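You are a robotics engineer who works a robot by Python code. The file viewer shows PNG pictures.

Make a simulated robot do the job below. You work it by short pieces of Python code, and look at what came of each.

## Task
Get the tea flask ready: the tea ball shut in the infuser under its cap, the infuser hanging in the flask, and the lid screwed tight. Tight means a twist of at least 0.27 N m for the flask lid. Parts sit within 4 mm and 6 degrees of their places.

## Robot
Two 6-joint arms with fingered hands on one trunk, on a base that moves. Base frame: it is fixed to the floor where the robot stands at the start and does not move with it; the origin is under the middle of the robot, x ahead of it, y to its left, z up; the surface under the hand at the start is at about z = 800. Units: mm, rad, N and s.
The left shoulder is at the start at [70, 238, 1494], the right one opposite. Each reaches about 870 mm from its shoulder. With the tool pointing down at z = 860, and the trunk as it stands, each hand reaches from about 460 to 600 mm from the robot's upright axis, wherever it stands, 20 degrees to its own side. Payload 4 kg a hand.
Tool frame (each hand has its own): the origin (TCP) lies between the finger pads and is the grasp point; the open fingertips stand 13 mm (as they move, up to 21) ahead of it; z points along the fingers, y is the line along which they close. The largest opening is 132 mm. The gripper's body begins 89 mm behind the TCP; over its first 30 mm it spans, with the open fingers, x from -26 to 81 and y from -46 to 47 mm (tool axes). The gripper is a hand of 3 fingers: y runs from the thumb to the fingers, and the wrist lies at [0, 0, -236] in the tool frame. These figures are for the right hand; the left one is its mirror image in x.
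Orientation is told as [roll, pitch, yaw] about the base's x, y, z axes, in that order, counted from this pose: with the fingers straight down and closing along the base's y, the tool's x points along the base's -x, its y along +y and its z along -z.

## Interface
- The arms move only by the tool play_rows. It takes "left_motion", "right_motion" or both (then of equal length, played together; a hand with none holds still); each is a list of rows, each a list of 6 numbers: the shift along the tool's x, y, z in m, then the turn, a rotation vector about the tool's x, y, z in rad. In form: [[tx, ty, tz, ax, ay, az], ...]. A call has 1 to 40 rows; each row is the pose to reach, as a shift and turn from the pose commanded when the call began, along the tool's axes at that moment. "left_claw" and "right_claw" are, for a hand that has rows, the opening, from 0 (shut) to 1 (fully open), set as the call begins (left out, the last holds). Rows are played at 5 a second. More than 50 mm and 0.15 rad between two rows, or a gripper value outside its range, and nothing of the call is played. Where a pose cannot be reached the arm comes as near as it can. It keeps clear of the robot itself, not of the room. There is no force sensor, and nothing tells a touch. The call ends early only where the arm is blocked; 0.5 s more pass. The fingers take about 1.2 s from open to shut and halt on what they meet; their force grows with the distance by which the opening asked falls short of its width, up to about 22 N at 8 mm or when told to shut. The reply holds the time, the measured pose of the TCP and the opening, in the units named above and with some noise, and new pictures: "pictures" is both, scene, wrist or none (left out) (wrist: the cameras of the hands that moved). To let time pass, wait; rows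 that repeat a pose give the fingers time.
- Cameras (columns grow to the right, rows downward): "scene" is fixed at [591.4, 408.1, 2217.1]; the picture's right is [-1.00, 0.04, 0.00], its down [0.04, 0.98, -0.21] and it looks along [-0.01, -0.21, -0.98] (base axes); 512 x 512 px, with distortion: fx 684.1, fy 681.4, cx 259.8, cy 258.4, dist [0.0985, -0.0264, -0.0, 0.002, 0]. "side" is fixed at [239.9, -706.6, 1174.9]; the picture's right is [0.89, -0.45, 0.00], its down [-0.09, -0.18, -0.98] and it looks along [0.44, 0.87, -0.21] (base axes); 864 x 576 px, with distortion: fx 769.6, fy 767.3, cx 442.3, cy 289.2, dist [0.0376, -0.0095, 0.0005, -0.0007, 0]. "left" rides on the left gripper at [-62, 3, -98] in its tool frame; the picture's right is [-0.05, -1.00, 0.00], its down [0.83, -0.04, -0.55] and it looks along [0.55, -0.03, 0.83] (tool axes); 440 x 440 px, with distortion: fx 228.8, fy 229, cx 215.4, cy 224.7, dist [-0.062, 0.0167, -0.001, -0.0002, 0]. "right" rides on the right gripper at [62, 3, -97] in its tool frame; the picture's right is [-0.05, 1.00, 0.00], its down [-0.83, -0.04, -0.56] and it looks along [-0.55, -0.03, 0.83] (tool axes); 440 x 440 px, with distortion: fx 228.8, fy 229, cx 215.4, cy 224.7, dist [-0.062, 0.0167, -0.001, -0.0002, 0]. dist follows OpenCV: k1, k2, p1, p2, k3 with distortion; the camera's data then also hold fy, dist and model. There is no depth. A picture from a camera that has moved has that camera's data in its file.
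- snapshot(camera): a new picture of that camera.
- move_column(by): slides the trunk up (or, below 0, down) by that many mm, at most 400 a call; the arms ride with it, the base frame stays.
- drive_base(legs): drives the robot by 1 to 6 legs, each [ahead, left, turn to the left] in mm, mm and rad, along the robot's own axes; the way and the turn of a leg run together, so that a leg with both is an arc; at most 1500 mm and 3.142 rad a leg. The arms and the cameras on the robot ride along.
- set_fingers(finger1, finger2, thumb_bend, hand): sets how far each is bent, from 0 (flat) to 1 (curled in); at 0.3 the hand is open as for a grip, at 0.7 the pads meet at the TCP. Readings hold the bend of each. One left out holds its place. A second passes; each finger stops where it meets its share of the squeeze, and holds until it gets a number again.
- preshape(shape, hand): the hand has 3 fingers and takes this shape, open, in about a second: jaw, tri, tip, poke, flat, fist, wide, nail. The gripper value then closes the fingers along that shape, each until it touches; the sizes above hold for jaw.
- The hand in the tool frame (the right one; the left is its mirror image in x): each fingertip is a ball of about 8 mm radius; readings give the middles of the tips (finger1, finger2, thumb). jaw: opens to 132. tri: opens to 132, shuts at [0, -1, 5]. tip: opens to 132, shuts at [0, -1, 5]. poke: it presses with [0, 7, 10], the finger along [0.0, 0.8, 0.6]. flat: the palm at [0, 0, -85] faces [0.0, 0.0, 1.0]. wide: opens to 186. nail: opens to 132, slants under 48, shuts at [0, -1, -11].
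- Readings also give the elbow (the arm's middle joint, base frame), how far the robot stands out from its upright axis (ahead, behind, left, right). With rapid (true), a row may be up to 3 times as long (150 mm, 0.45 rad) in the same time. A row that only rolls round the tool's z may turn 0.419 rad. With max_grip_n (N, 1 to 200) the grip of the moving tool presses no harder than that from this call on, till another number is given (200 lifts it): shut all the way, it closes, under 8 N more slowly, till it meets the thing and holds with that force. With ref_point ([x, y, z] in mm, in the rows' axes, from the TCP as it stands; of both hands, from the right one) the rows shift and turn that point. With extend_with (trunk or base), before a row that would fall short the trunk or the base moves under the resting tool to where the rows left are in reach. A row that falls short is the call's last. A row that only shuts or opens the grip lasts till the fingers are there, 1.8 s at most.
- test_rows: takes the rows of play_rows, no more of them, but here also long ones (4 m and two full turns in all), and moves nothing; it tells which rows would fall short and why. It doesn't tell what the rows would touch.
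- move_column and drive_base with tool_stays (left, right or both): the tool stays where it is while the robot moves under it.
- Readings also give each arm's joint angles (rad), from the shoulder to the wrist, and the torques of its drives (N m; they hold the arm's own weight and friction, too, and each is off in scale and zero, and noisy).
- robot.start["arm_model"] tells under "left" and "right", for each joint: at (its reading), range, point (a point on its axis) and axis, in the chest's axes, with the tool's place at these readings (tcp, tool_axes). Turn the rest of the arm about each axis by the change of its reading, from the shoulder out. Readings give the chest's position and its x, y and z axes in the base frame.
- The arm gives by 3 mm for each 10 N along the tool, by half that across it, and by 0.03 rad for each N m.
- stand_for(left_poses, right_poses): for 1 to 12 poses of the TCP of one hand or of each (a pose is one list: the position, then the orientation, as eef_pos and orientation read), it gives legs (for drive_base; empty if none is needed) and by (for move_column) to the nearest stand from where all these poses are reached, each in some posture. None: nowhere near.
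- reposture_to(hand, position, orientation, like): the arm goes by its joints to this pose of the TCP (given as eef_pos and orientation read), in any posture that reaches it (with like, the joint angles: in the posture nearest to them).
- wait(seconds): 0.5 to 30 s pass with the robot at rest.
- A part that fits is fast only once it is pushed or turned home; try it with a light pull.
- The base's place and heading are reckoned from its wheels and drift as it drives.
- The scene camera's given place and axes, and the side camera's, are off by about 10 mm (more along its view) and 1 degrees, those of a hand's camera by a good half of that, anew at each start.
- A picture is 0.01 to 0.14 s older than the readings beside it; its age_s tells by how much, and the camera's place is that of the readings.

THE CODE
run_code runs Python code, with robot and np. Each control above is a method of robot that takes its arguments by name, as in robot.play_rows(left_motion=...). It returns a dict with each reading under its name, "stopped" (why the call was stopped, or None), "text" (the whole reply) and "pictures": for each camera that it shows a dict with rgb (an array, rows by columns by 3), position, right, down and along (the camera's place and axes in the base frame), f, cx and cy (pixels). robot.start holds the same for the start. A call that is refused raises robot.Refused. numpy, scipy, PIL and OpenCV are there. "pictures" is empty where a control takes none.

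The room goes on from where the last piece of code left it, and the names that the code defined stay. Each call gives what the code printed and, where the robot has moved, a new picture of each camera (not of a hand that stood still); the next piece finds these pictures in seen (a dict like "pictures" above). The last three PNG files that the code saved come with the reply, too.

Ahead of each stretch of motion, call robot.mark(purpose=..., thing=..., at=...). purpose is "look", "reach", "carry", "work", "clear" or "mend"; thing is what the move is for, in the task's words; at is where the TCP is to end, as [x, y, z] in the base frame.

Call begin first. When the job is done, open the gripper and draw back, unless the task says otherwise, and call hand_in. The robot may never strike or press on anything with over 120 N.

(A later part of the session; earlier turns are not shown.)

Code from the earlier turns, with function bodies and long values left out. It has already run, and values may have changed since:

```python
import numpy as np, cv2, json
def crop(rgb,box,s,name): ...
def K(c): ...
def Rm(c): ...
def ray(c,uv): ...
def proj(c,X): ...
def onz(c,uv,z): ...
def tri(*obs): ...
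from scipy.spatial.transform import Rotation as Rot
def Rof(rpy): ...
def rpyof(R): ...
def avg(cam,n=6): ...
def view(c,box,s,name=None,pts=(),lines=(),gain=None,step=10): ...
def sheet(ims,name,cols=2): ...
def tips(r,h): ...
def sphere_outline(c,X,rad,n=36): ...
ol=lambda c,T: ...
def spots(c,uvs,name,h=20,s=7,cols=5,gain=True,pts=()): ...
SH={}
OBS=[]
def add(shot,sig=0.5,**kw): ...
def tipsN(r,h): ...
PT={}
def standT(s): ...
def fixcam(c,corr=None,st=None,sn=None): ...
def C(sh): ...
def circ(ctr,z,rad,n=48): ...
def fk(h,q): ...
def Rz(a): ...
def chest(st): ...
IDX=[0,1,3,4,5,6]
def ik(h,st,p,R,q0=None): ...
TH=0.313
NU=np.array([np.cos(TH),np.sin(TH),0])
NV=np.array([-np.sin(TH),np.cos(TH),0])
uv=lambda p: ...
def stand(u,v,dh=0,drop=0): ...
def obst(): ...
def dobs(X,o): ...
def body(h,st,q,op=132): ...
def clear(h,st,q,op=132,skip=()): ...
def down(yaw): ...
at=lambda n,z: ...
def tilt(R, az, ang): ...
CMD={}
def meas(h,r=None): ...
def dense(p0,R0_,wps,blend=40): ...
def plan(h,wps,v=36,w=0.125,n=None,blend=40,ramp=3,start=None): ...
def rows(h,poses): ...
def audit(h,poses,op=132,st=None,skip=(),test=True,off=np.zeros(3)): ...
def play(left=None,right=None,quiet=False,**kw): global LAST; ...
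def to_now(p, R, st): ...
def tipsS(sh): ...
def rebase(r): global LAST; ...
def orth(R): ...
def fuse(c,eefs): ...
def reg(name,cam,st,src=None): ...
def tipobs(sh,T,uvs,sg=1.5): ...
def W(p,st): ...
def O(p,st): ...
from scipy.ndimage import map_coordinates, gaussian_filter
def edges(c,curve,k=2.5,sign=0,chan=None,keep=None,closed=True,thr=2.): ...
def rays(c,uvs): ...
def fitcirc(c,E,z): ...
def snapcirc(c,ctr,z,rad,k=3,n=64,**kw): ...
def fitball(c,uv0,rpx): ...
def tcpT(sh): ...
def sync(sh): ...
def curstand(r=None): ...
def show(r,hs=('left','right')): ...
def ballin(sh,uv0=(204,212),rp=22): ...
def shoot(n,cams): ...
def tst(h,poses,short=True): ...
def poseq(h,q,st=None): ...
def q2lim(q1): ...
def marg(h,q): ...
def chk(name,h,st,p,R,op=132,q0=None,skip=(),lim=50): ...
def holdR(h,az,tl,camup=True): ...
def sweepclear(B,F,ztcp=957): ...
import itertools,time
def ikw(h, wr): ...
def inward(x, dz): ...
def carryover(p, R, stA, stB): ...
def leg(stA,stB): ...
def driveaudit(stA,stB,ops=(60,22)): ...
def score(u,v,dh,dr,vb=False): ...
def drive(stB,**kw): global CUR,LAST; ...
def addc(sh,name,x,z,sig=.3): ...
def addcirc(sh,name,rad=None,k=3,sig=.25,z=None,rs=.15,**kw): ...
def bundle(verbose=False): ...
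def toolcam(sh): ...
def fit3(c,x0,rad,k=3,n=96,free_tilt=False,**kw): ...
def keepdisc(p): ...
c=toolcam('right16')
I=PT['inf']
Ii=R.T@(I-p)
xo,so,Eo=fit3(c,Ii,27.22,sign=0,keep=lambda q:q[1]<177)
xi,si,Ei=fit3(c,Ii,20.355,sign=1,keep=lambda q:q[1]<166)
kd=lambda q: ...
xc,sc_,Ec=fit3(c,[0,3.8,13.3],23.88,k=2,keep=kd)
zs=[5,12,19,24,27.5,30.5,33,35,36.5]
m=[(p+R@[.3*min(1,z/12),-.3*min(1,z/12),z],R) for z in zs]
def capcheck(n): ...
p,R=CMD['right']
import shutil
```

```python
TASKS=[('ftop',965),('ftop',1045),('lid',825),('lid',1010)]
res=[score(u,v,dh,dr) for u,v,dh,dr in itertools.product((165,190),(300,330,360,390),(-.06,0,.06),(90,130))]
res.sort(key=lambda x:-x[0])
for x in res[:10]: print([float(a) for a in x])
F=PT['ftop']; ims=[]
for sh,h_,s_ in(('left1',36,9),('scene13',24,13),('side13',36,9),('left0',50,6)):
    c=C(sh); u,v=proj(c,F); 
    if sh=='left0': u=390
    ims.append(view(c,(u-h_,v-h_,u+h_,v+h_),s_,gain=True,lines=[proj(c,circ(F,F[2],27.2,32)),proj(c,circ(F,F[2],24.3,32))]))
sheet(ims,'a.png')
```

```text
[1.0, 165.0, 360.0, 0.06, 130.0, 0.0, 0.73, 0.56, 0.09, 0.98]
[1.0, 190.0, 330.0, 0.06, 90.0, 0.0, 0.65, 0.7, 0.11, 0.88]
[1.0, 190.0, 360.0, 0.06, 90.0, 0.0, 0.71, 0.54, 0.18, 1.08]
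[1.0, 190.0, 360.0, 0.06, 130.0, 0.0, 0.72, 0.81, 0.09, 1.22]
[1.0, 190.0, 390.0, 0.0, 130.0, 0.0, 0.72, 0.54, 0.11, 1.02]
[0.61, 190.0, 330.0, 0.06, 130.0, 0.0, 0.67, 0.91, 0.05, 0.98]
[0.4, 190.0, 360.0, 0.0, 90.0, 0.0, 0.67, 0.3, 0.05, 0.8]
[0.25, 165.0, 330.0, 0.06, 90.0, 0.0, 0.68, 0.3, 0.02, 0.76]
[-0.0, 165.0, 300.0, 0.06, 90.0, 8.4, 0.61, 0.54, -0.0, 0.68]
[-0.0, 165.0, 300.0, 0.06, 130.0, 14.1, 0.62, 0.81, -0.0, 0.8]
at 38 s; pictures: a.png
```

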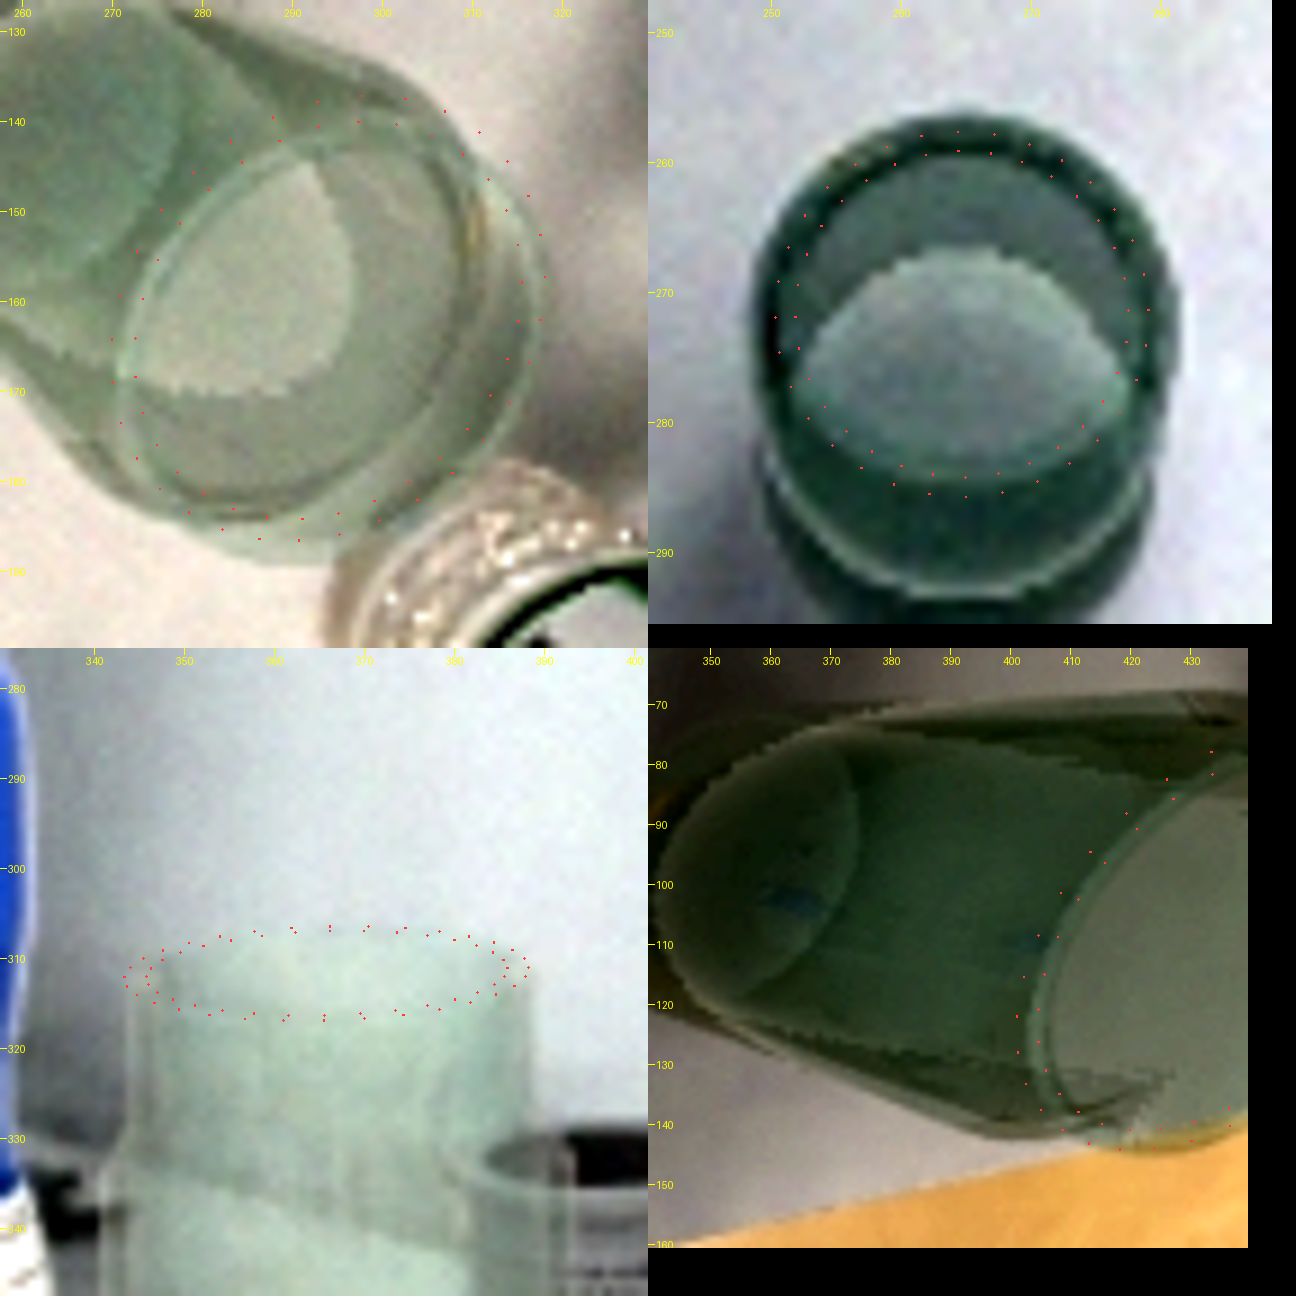

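```python
u1=proj(C('left1'),F)+[-.1,2.35]; u0=proj(C('left0'),F)+[2,.7]
OBS[:]=[o for o in OBS if o[1]!='ftop']
add('left1',ftop=(*u1,.5)); add('left0',ftop=(*u0,1.)); add('side0',ftop=(366.3,311.6,.5)); add('scene0',ftop=(264.8,270.9,.6))
bundle(); F=PT['ftop'].copy(); print(F,uv(F))
INF=np.array([-.5,4.2,15.5])
cs=curstand(); S4=(*stand(186,360,.06)[:3],cs[3])
Rf=down(TH-1.9); tgt=carryover(at('ftop',1029)-Rf@INF,Rf,S4,cs); print(uv(tgt[0]),tgt[0],leg(cs,S4))
p,R=CMD['right']
m=plan('right',[(p+[0,0,70]-8*NU-15*NV,R),(715*NU+62*NV+[0,0,1005],R),tgt],v=28,blend=[45,60]); audit('right',m,10); driveaudit(cs,S4,(60,10))
print('infuser clearance',min(min(dobs(np.array([q+R_@[0,4,z] for z in(15,45,73)]),o).min() for o in obst().values())-27 for q,R_ in m))
```

```text
[571.81446553 158.93225075 950.91860206] [592.96985712 -24.8594422 ]
[604.47632329  66.73065249] [ 554.55998356  249.61536418 1044.5       ] [-1.3148386622591288, -67.82731776797708, -0.053439062967073125]
right 13 rows; ik err 1.6 qmin [-0.07  0.27  1.21  0.24 -2.01  0.3 ] qmax [ 0.51  1.23  2.13  1.24 -1.69  0.91] {'blue': (39, 'finger', 1), 'wall': (22, 'finger', 0)}
   every row is in reach
drive left {}
drive right {'blue': (80, 'finger'), 'flask': (77, 'finger')}
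infuser clearance 37.15768337391911
at 38 s; pictures: scene, side
```

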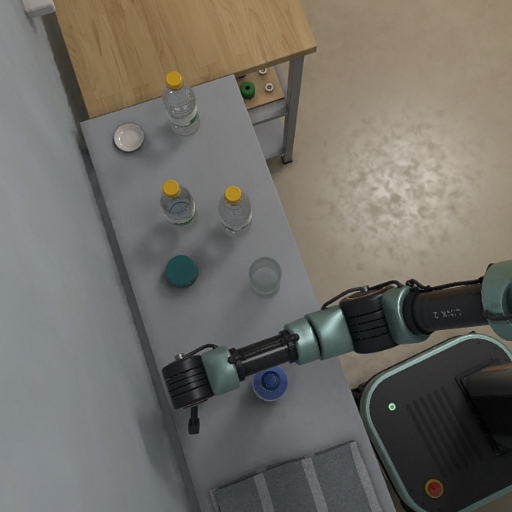

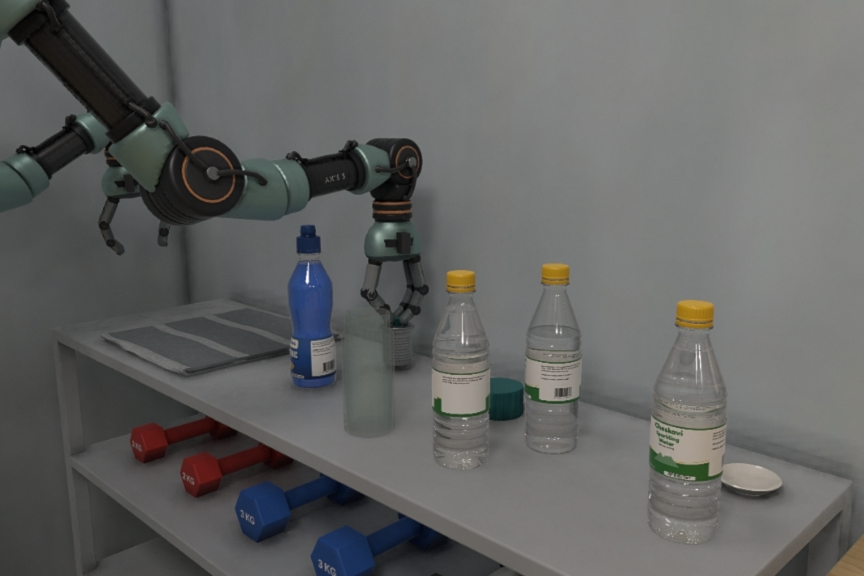

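```python
m=plan('right',[(p+[0,0,55]-8*NU-15*NV,R),(705*NU+52*NV+[0,0,985],R),tgt],v=26,blend=[45,60]); audit('right',m,10)
robot.mark(purpose='carry',thing='infuser',at=at('ftop',968.5).tolist())
r=play(right=m); shoot(20,('right','side'))
r=drive(S4); shoot(21,('right','side','scene','left'))
F=PT['ftop']; ims=[]
for sh in('right20','right21'):
    c=C(sh); p,R=tcpT(sh); ct=toolcam(sh)
    ims.append(view(c,(140,110,280,290),5,gain=True,lines=[proj(c,circ(F,F[2],27.2,32)),proj(ct,circ(INF,INF[2],27.2,32))]))
s=C('side21'); ims.append(view(s,(325,225,415,345),7,gain=True,lines=[proj(s,circ(F,F[2],27.2,32)),proj(s,circ(p+R@INF,(p+R@INF)[2],27.2,32)),proj(s,circ(p+R@(INF+[0,0,57.6]),(p+R@INF)[2]-57.6,22,32))]))
sheet(ims,'a.png',3)
```

```text
right 14 rows; ik err 0.0 qmin [-0.07  0.27  1.21  0.24 -1.96  0.3 ] qmax [ 0.51  1.23  2.13  1.24 -1.69  0.91] {'blue': (38, 'finger', 2), 'wall': (22, 'finger', 0)}
   every row is in reach
t 40.9 stopped None base [40.2, 457.1, 0.427] chest [42.7, 459.5, 1362.8]
right [ 554.6  250.8 1044.2] [0.005, -0.003, -1.533] dev [ 0.1  1.2 -0.3] [-0.003 -0.005  0.   ] w 6.2 
   tips [[11.6, 6.5, 3.5], [-12.5, 11.4, 5.0], [0.7, -8.4, 3.7]] bend [0.71, 0.69, 0.69] 
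   q [-0.086, 1.251, 0.0, 2.133, 1.246, -1.663, 0.925] tau [6.69, 9.94, -0.48, 1.22, 0.11, -0.05, -0.12]
t 42.6 stopped None base [64.2, 400.8, 0.372] chest [69.0, 398.4, 1364.8]
left [439.6 775.  957.7] [-0.103, -0.058, 1.477] dev [0. 0. 0.] [0. 0. 0.] w 59.2 
   tips [[-12.1, 36.9, 5.1], [12.2, 36.7, 5.2], [0.1, -38.4, 4.5]] bend [0.52, 0.52, 0.52] 
   q [0.218, -0.106, 0.0, 1.881, -0.115, -1.977, 2.635] tau [10.28, -1.36, -0.01, 5.57, 0.03, 0.16, 0.05]
right [ 568.3  161.1 1042.9] [0.003, 0.0, -1.587] dev [0. 0. 0.] [0. 0. 0.] w 6.2 
   tips [[11.6, 6.5, 3.5], [-12.5, 11.4, 5.0], [0.7, -8.4, 3.7]] bend [0.71, 0.69, 0.69] 
   q [-0.084, 1.248, 0.0, 2.131, 1.248, -1.665, 0.923] tau [7.04, 9.94, -0.48, 1.86, -0.05, -0.14, -0.04]
[-0.08551119103034258, -66.71853189111171, -0.053439062967073125] [186.40975438 360.39390684] (np.float64(66.38244735552978), np.float64(400.2820696670166), np.float64(0.37143906296707313), np.float64(128.20000000000005))
at 43 s; pictures: scene, right, left, side
```

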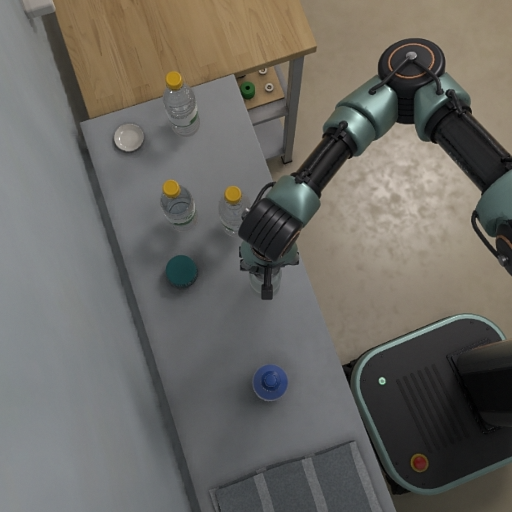

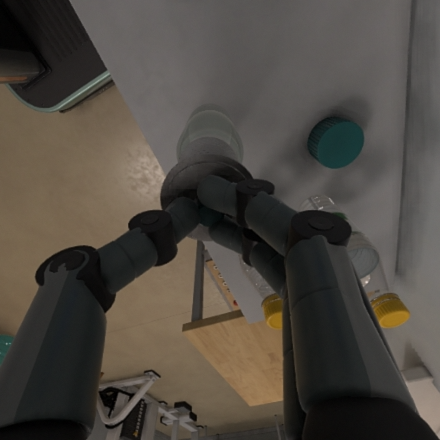

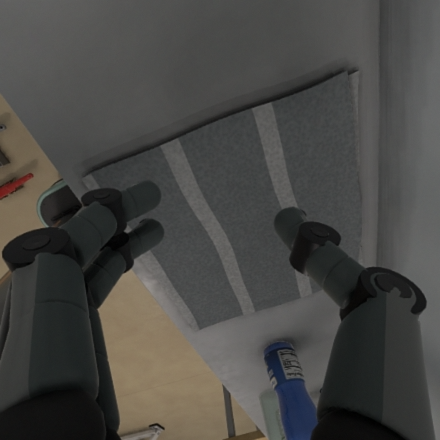

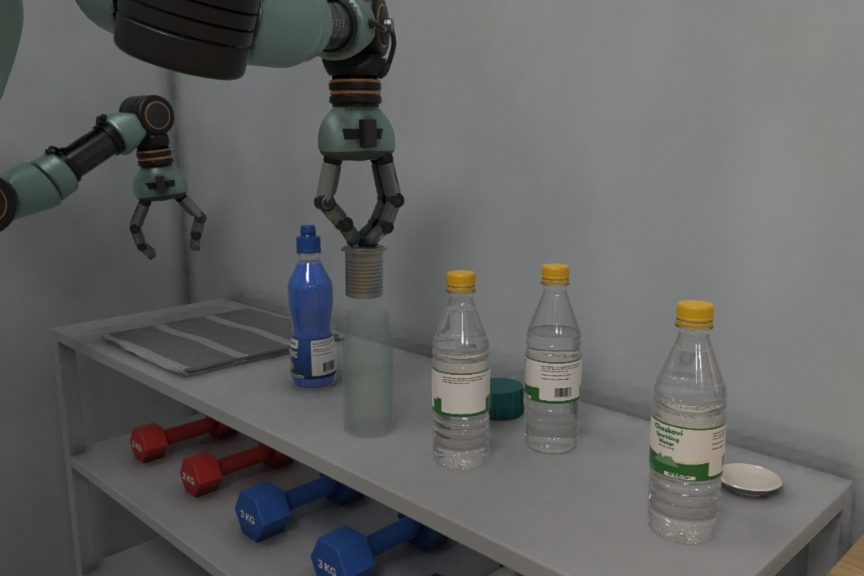

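View /workdir/runs/start0/a.png

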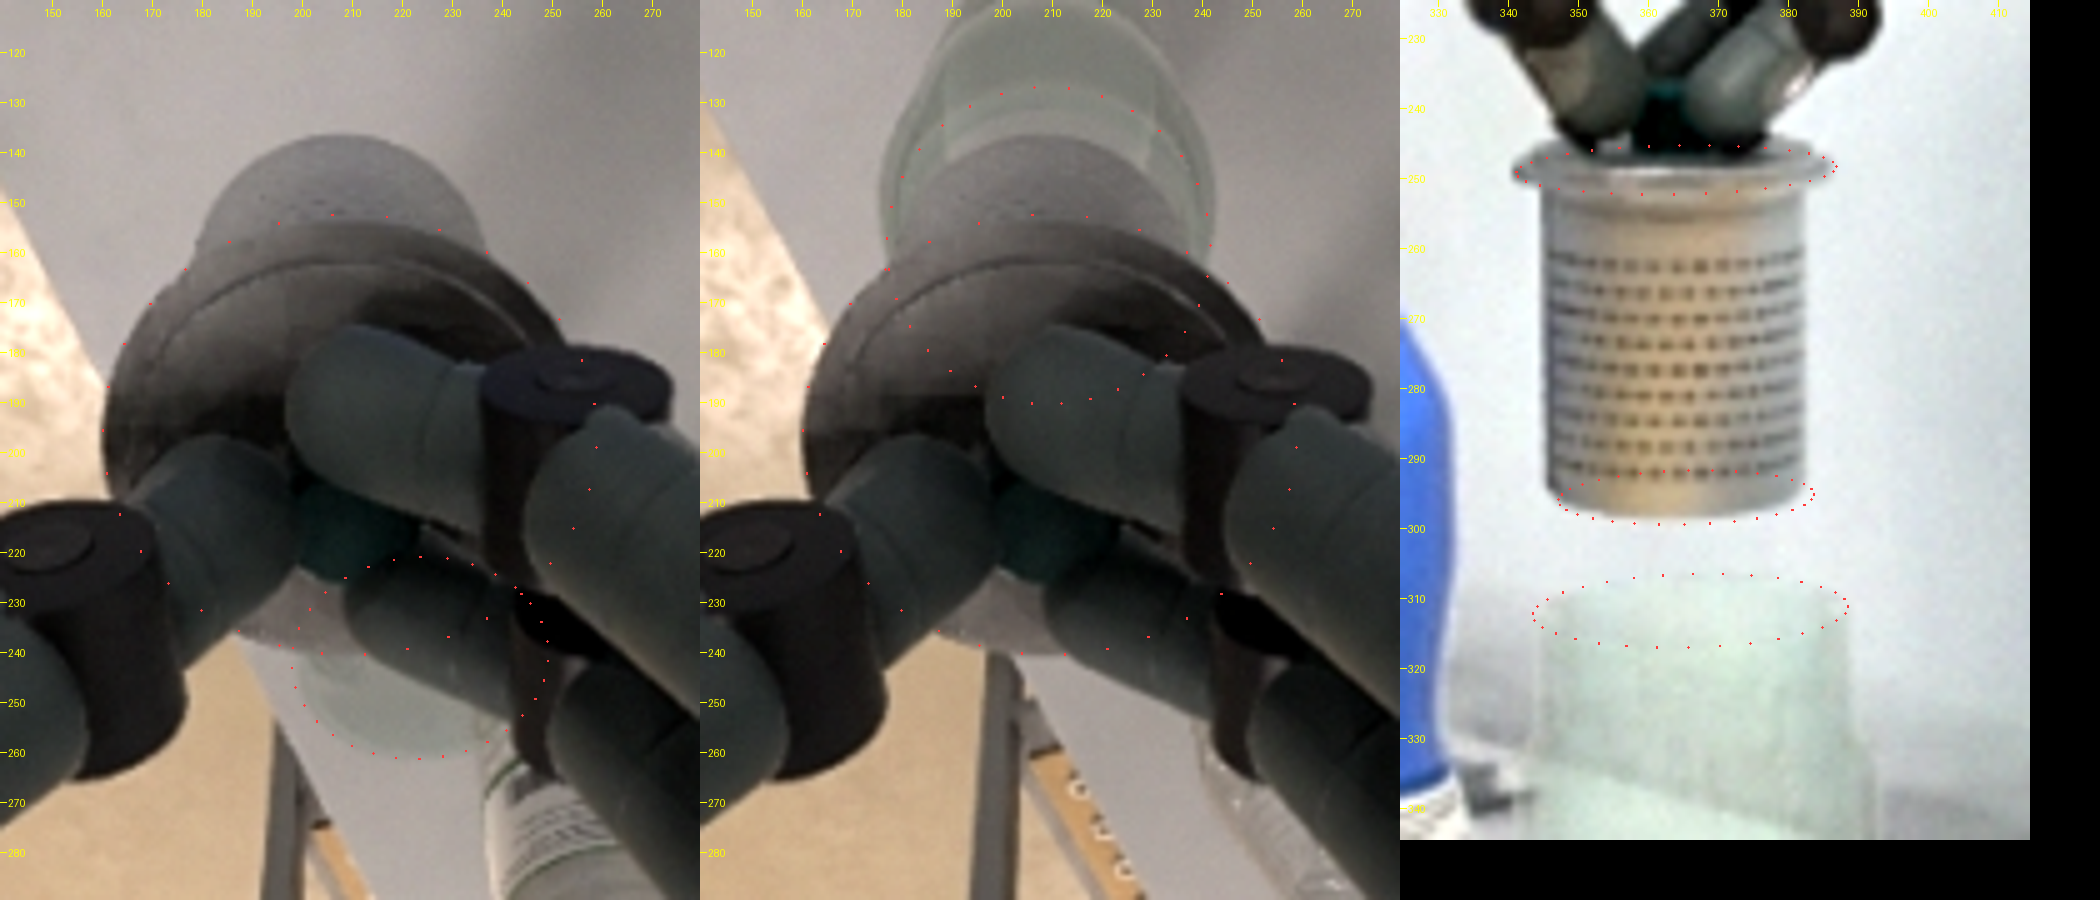

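```python
ct=toolcam('right21'); p,R=tcpT('right21'); Fi=R.T@(F-p); print('flask prior in tool',Fi.round(1))
xb,sb,Eb=snapcirc(ct,[-.5,3],72.5,22,k=4,n=96,keep=lambda q:q[1]<156); print('inf bottom',xb.round(2),sb,len(Eb))
xt,st_,Et=snapcirc(ct,INF,15.3,27.2,k=3,n=96,keep=lambda q:(q[1]<178 and(q[0]<177 or q[0]>238)) or(q[0]<165 and q[1]<208) or (q[1]>232 and 187<q[0]<212)); print('inf top',xt.round(2),st_,len(Et))
c=C('right21'); xl,sl,El=snapcirc(c,PT['lid'],PT['lid'][2],31,k=4,chan=[0,.5,.5],n=64); print('lid',xl.round(2),sl)
im=view(ct,(165,95,255,175),12,gain=(60,125),lines=[proj(ct,circ(Fi,Fi[2],27.2,32)),proj(ct,circ(Fi,Fi[2],24.3,32)),Eb])
sheet([im,view(c,(300,105,375,180),10,gain=True,lines=[El])],'a.png')
```

```text
flask prior in tool [-3.2  3.4 92.6]
inf bottom [-1.52  2.41 23.04] 0.26338110208710597 30
inf top [-0.67  3.8  27.06] 0.13434552473066777 33
lid [743.92 131.83  31.3 ] 0.445128423820598
at 43 s; pictures: none, as the robot has not moved
```

View /workdir/runs/start0/a.png

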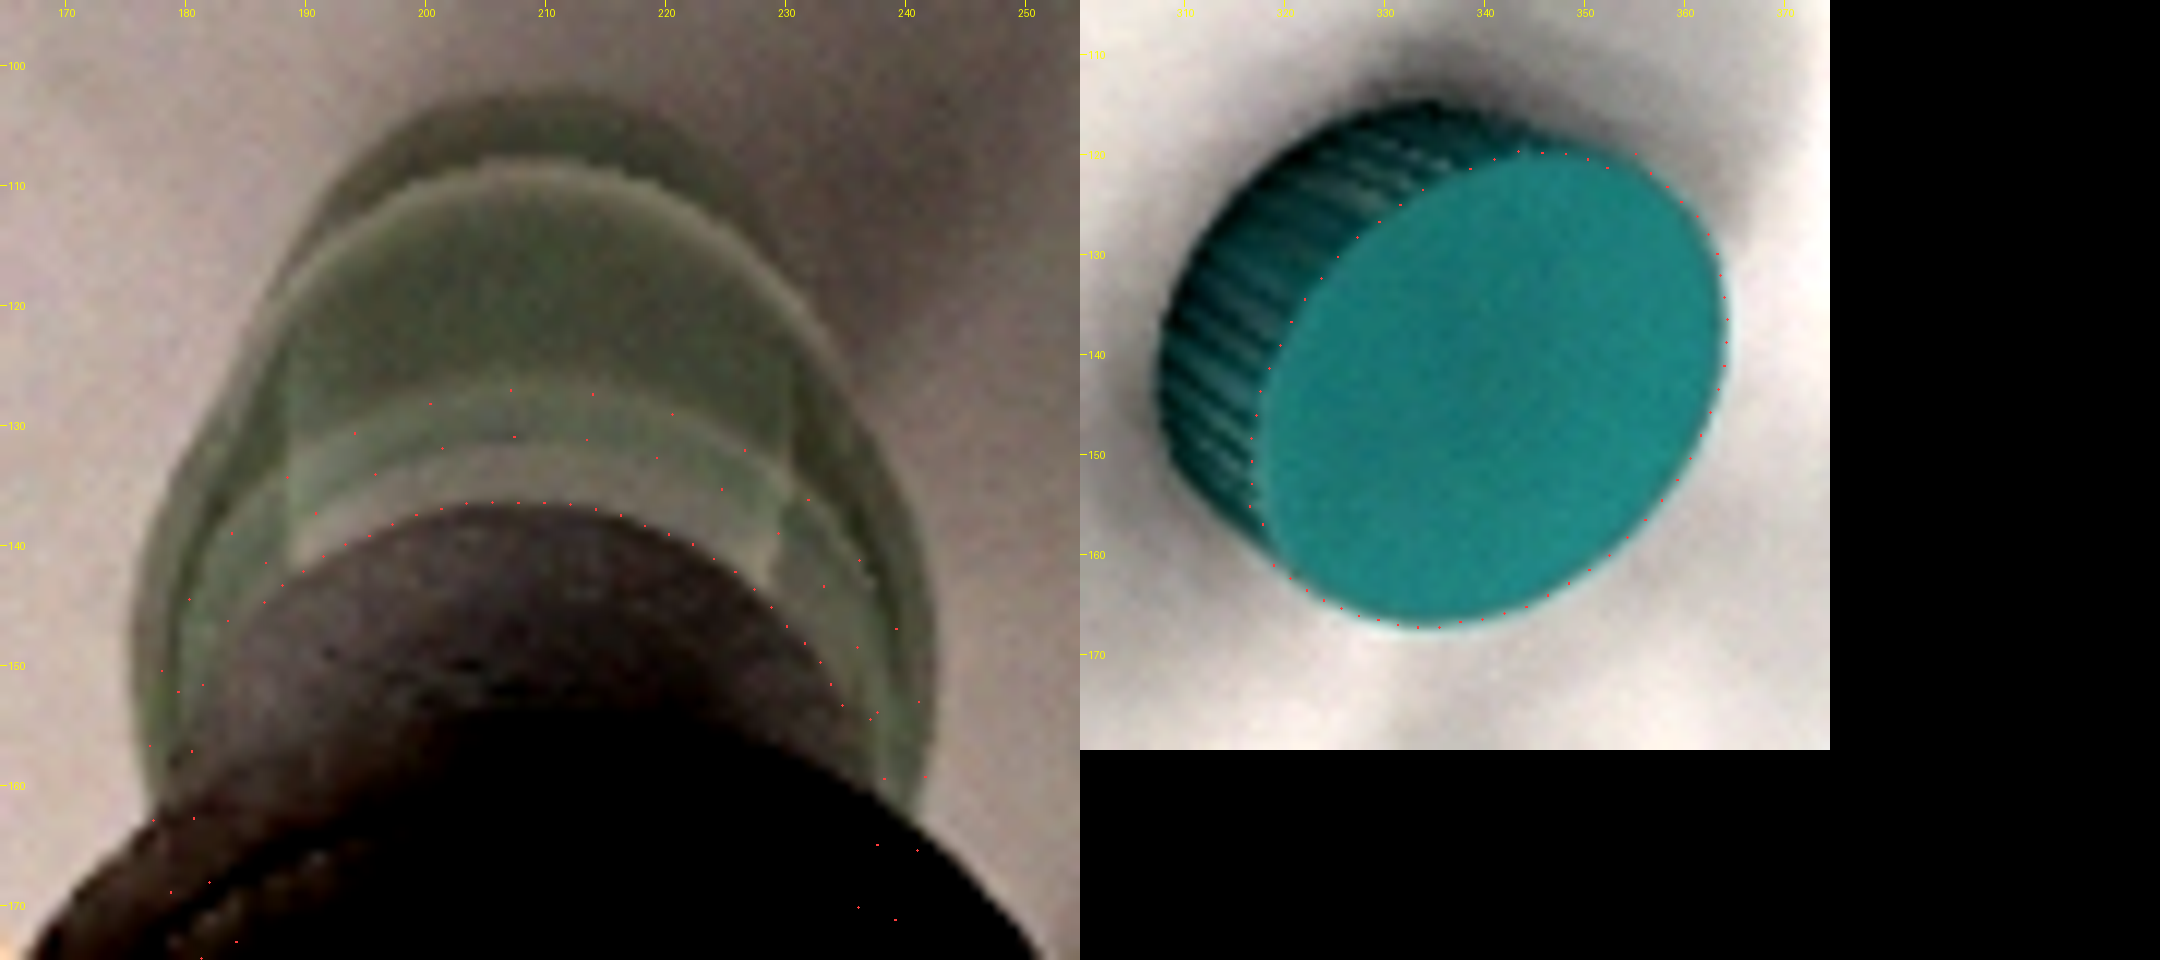

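```python
a=robot.snapshot(camera='right')['pictures']['right']['rgb'].astype(float); b=robot.snapshot(camera='right')['pictures']['right']['rgb'].astype(float); print('noise between snapshots',np.std(a-b))
def stack(sh,n=10):
    cam=SH[sh][0]['name']; SH[sh][0]['rgb']=np.mean([robot.snapshot(camera=cam)['pictures'][cam]['rgb'].astype(float) for i in range(n)],0).round().astype(np.uint8)
stack('right21'); stack('side21'); ct=toolcam('right21')
xo,so,Eo=snapcirc(ct,[-2.3,3.4],92.6,27,k=2.5,n=128,sign=-1,keep=lambda q:q[1]<152,thr=1); print('outer',xo.round(2),so,len(Eo))
xi,si,Ei=snapcirc(ct,[-2.3,3.4],92.6,23.5,k=2,n=128,sign=1,chan=[-3,3,0],keep=lambda q:q[1]<138,thr=1); print('inner',xi.round(2),si,len(Ei))
xs,ss,Es=snapcirc(ct,[-2.3,3.4],117,31,k=3,n=128,sign=1,keep=lambda q:134<q[1]<160,thr=1); print('shoulder',xs.round(2),ss,len(Es))
g=dict(ct); f_=ct['rgb'].astype(float); g['rgb']=np.clip(np.repeat((gaussian_filter(f_[...,1]-f_[...,0],.5)*12+100)[...,None],3,2),0,255).astype(np.uint8)
sheet([view(ct,(170,118,250,168),12,gain=(70,120),lines=[Eo,Ei,Es]),view(g,(170,118,250,168),12)],'b.png',1)
s=C('side21'); view(s,(335,280,400,345),12,'c.png',gain=(95,135))
```

```text
noise between snapshots 1.8520304047156235
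outer [-2.92  3.76 26.34] 0.33913423013418953 49
inner [-8.17  3.86 27.38] 0.2808695327457842 20
shoulder [-4.45  3.36 31.35] 0.0897183202743696 32
at 43 s; pictures: b.png, c.png
```

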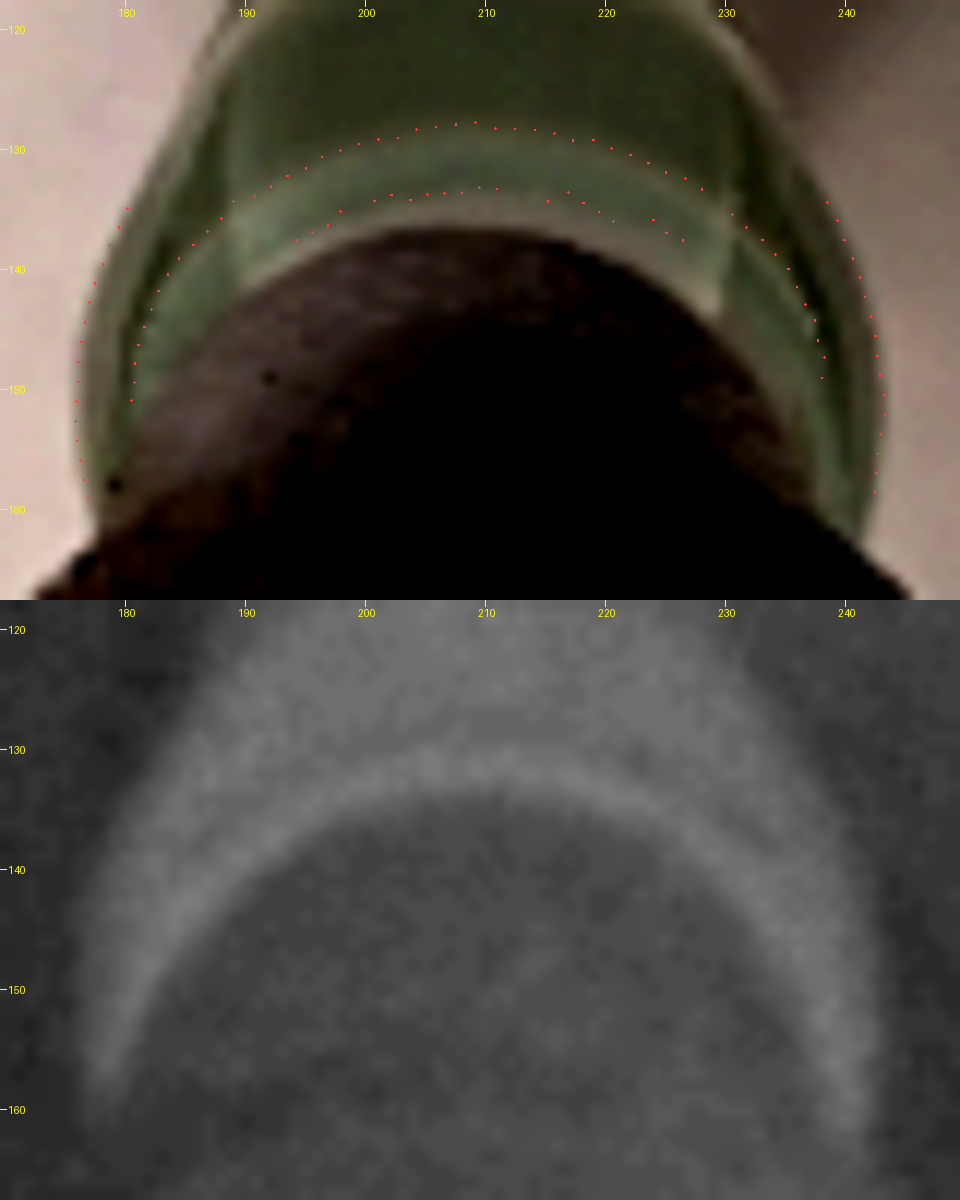

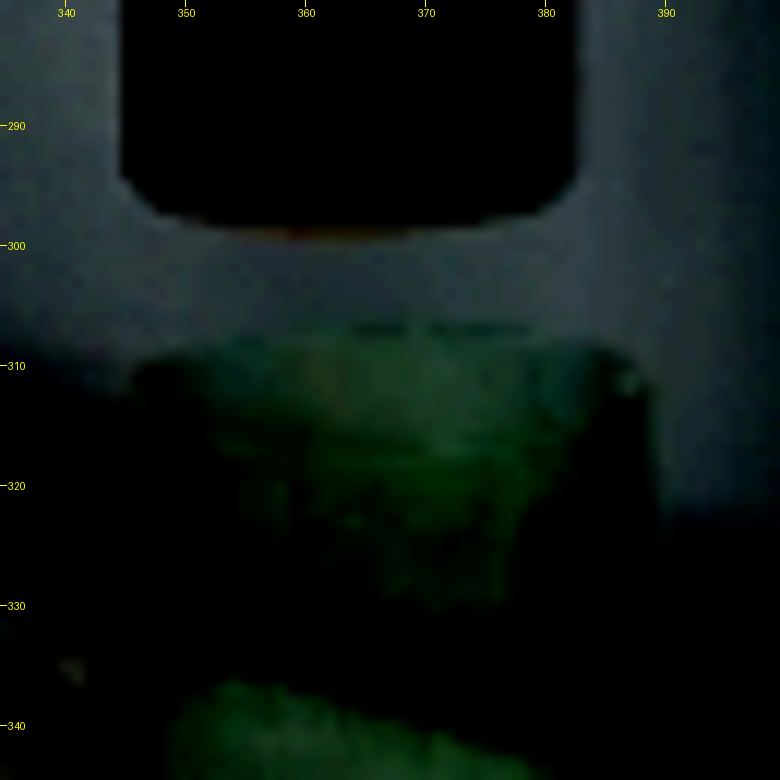

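```python
sync('right21'); p,R=CMD['right']
Fm=p+R@[-3.4,3.6,92.6]; print(Fm,F)
ax=R@np.array([-.003,-.024,1.]); ax/=np.linalg.norm(ax); Rv=Rot.from_rotvec(np.cross(ax,[0,0,-1])).as_matrix()@R
FOOT=np.array([-.8,2.4,72.5]); atz=lambda z:(np.array([Fm[0],Fm[1],Fm[2]+z])-Rv@FOOT,Rv)
m=plan('right',[atz(9),atz(-7)],v=6,blend=4,ramp=2); audit('right',m,10,skip=['flask'])
robot.mark(purpose='carry',thing='infuser',at=atz(-55)[0].tolist())
r=play(right=m); shoot(22,('right','side'))
sheet([view(C('right22'),(150,105,270,225),7,gain=True),view(C('side22'),(325,255,410,345),9,gain=True)],'a.png')
```

```text
sync right [ 568.1  162.3 1043.5] [ 4.000e-03 -1.000e-03 -1.587e+00] moved [-0.2  1.2  0.6]
[571.99779258 158.70802002 950.95210793] [571.81446553 158.93225075 950.91860206]
right 7 rows; ik err 0.0 qmin [-0.13  1.17  2.12  1.14 -1.71  0.89] qmax [-0.06  1.23  2.13  1.21 -1.64  0.91] {}
   every row is in reach
t 45.2 stopped None base [64.1, 401.1, 0.372] chest [68.5, 399.1, 1364.5]
right [ 567.6  158.6 1016.1] [0.022, -0.001, -1.587] dev [-0.3 -0.7 -0.3] [-0.004  0.002 -0.   ] w 6.1 
   tips [[11.6, 6.5, 3.5], [-12.5, 11.4, 5.0], [0.7, -8.4, 3.7]] bend [0.71, 0.69, 0.69] 
   q [-0.154, 1.223, 0.0, 2.117, 1.175, -1.599, 0.901] tau [5.8, 10.34, -0.49, 1.76, 0.11, 0.0, -0.05]
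at 45 s; pictures: scene, right, side, a.png
```

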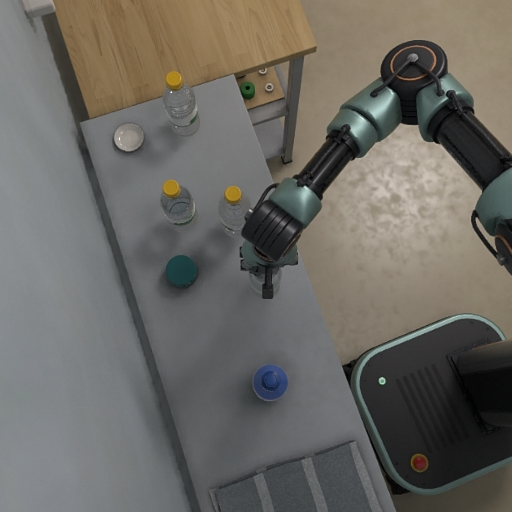

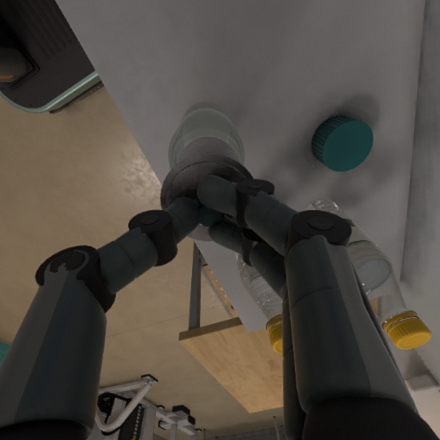

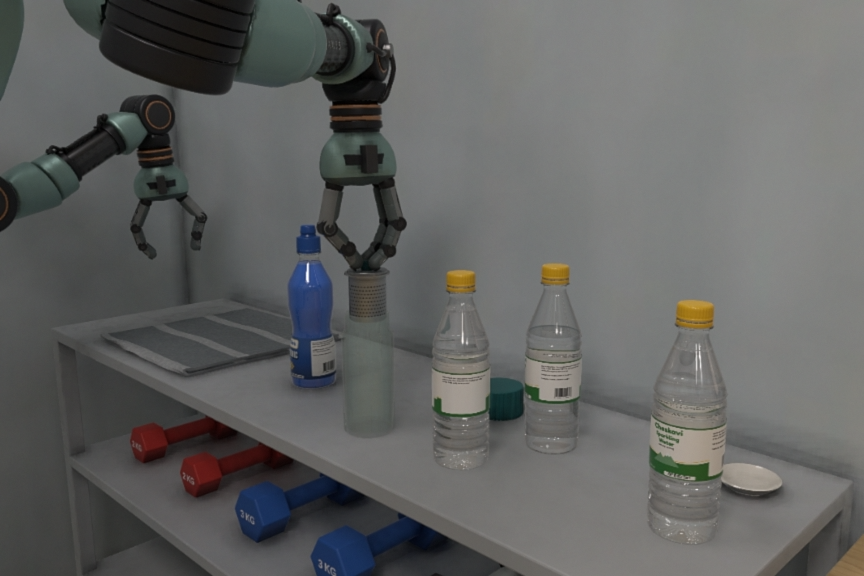

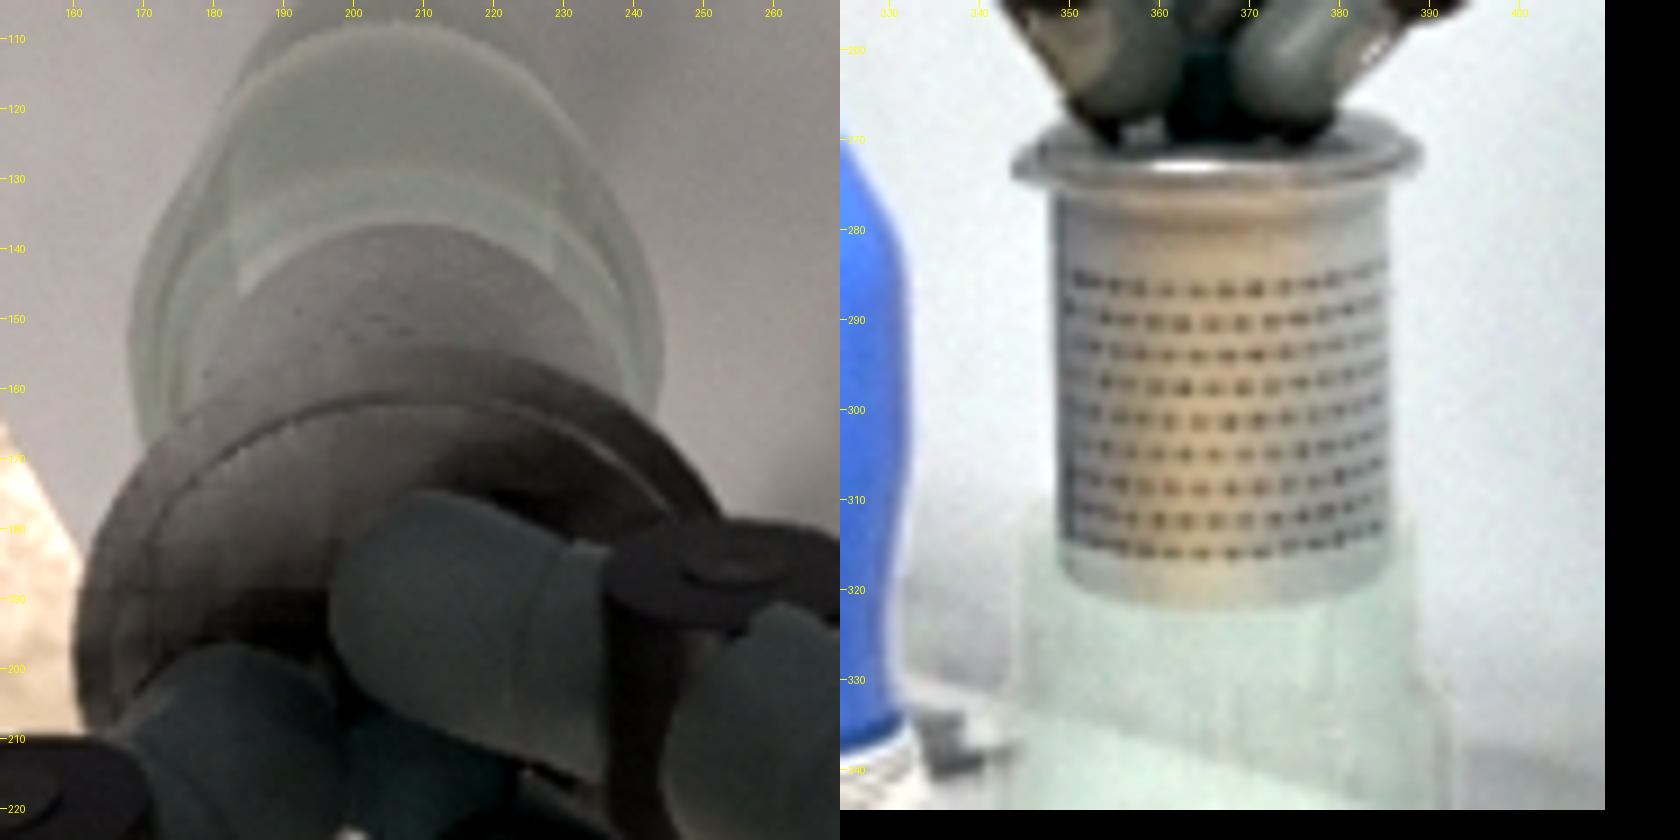

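```python
sh_=Rv@np.array([0,-.8,0]); sh_[2]=0
m=plan('right',[(atz(-18)[0]+sh_,Rv),(atz(-55.6)[0]+sh_,Rv)],v=11,blend=5,ramp=3); audit('right',m,10,skip=['flask'])
robot.mark(purpose='carry',thing='infuser',at=m[-1][0].tolist())
r=play(right=m); shoot(23,('right','side'))
s=C('side23')
sheet([view(C('right23'),(145,120,275,250),6,gain=True),view(s,(325,280,410,370),9,gain=True,lines=[proj(s,circ(F,F[2],27.2,24))])],'a.png')
```

```text
right 8 rows; ik err 0.0 qmin [-0.15  0.99  2.05  0.96 -1.67  0.78] qmax [-0.13  1.16  2.11  1.14 -1.65  0.88] {}
   every row is in reach
t 47.1 stopped None base [64.1, 401.1, 0.372] chest [68.3, 399.1, 1364.5]
right [567.8 158.5 968.1] [0.022, -0.001, -1.586] dev [ 0.7 -0.8  0.3] [-0.004  0.002  0.001] w 5.0 
   tips [[11.6, 6.5, 3.5], [-12.5, 11.4, 5.0], [0.7, -8.4, 3.7]] bend [0.71, 0.69, 0.69] 
   q [-0.169, 1.021, 0.0, 2.051, 0.988, -1.642, 0.798] tau [5.77, 9.31, -0.45, 2.55, 0.16, -0.07, -0.03]
at 47 s; pictures: scene, right, side, a.png
```

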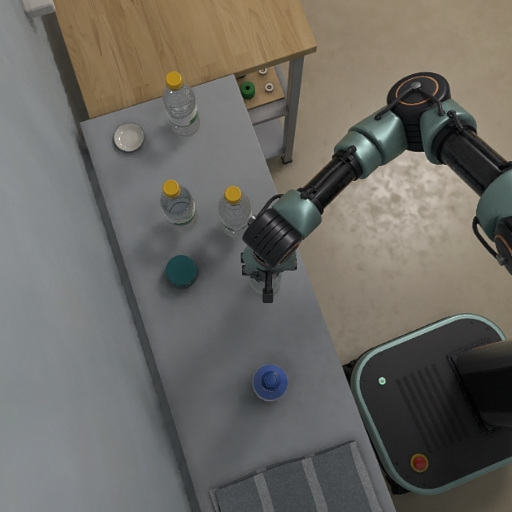

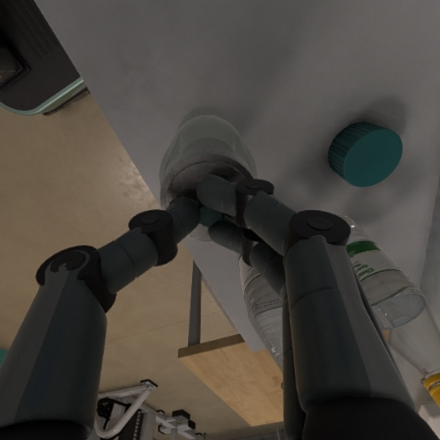

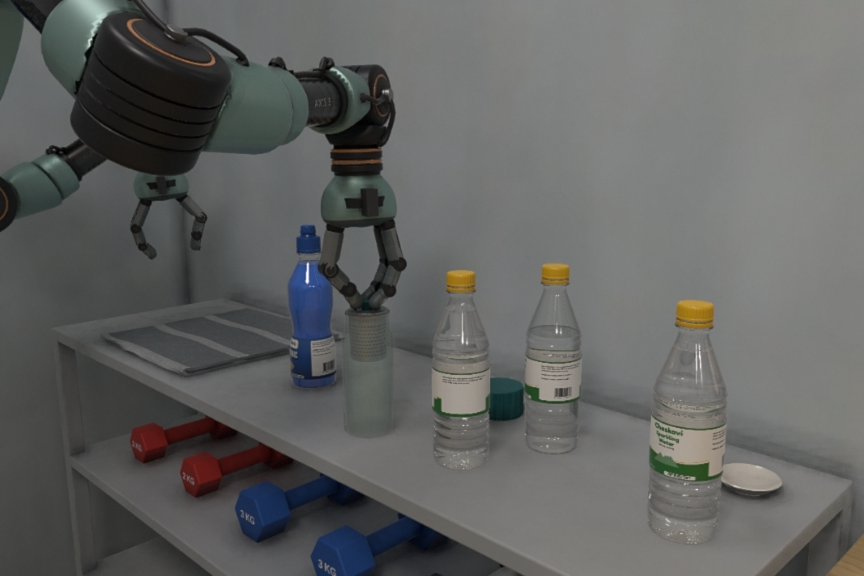

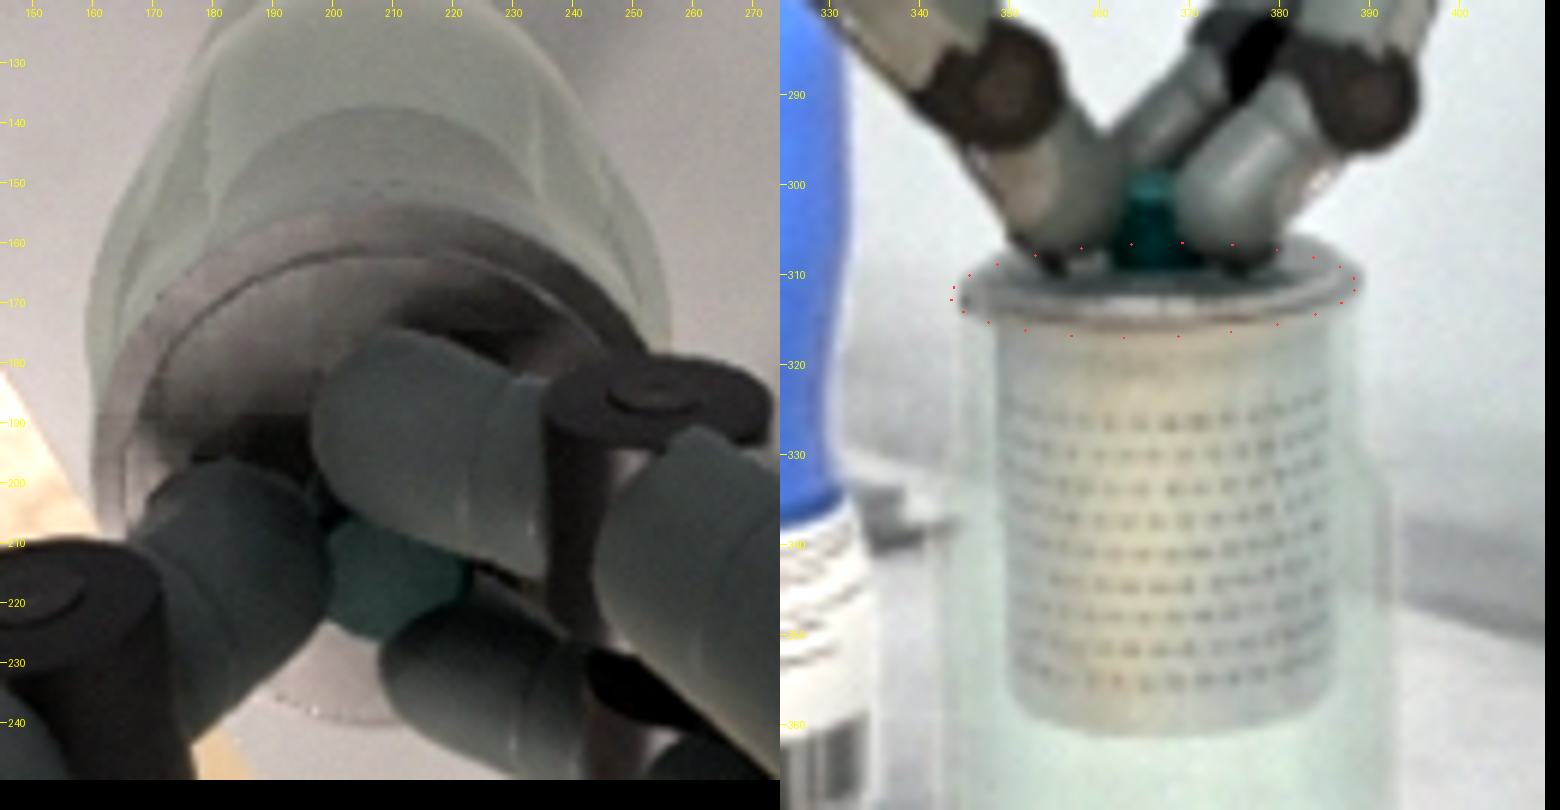

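```python
F=np.array([571.9,158.8,950.9]); PT['ftop']=F.copy(); fu,fv=uv(F)
def S5of(dist,lat,dr,dh): d=Rz(dh)@[dist,lat,0]; return stand(fu-d[0],fv-d[1],dh,dr)
def ev5(x,vb=False):
    dist,lat,dr,az,tl,z=x; dh=.12; s=S5of(dist,lat,dr,dh); M=[]
    for zz in(955,1003):
        q,e=ik('right',s,at('ftop',zz),down(TH-1.5),[1.1,-.2,0,.8,0,-1.9,0]); M+=[-e/5 if e>.2 else 9,(q[1]-q2lim(q[0]))/.06,(q[3]-.25)/.3,(2.007-abs(q[5]))/.06]
        if vb: print('screw',q[IDX].round(2),round(e,1),round(q[1]-q2lim(q[0]),2))
    Rh=holdR('left',TH+dh+az,tl)
    for back in(0,75):
        q,e=ik('left',s,at('ftop',z)-Rh[:,2]*back,Rh,[.7,-.1,0,.6,-1.5,1.2,2.7]); M+=[-e/5 if e>.2 else 9,(q[1]-q2lim(q[0]))/.06,(q[3]-.25)/.3,(3-abs(q[6]))/.12]
        if vb: print('hold',q[IDX].round(2),round(e,1),round(q[1]-q2lim(q[0]),2),clear('left',s,q,95,['flask']))
        if back==0:
            sw=sweepclear(body('left',s,q,64),F,958); M.append(sw[0]/15)
            if vb: print(sw)
    return min(M)
res=[(ev5(x),x) for x in itertools.product((640,655,670),(-65,-85),(220,245,270),(-1.15,-1.3),(0,.1),(860,))]
res.sort(key=lambda x:-x[0])
for x in res[:8]: print(round(x[0],2),x[1])
ev5(res[0][1],True)
```

```text
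0.83 (655, -65, 245, -1.15, 0, 860)
0.57 (670, -85, 270, -1.15, 0, 860)
0.56 (655, -85, 220, -1.15, 0.1, 860)
0.52 (655, -65, 220, -1.15, 0.1, 860)
0.51 (670, -65, 270, -1.15, 0, 860)
0.38 (655, -85, 245, -1.15, 0, 860)
0.31 (640, -65, 220, -1.15, 0, 860)
0.23 (640, -65, 220, -1.15, 0.1, 860)
screw [ 1.07 -0.31  0.77 -0.15 -1.86  0.28] 0.0 0.06
screw [ 1.14 -0.31  0.8  -0.14 -1.96  0.28] 0.0 0.06
hold [ 0.62 -0.15  0.54 -1.47  1.06  2.69] 0.0 0.12 {'b1': (81, 'finger'), 'b2': (183, 'finger'), 'b3': (331, 'finger'), 'blue': (72, 'hand'), 'wall': (209, 'finger')}
(44, 'cam')
hold [ 0.42 -0.04  0.9  -1.49  1.14  2.87] 0.0 0.17 {'b1': (156, 'finger'), 'b2': (256, 'finger'), 'b3': (404, 'finger'), 'blue': (47, 'finger'), 'wall': (248, 'finger')}
at 47 s; pictures: none, as the robot has not moved
```

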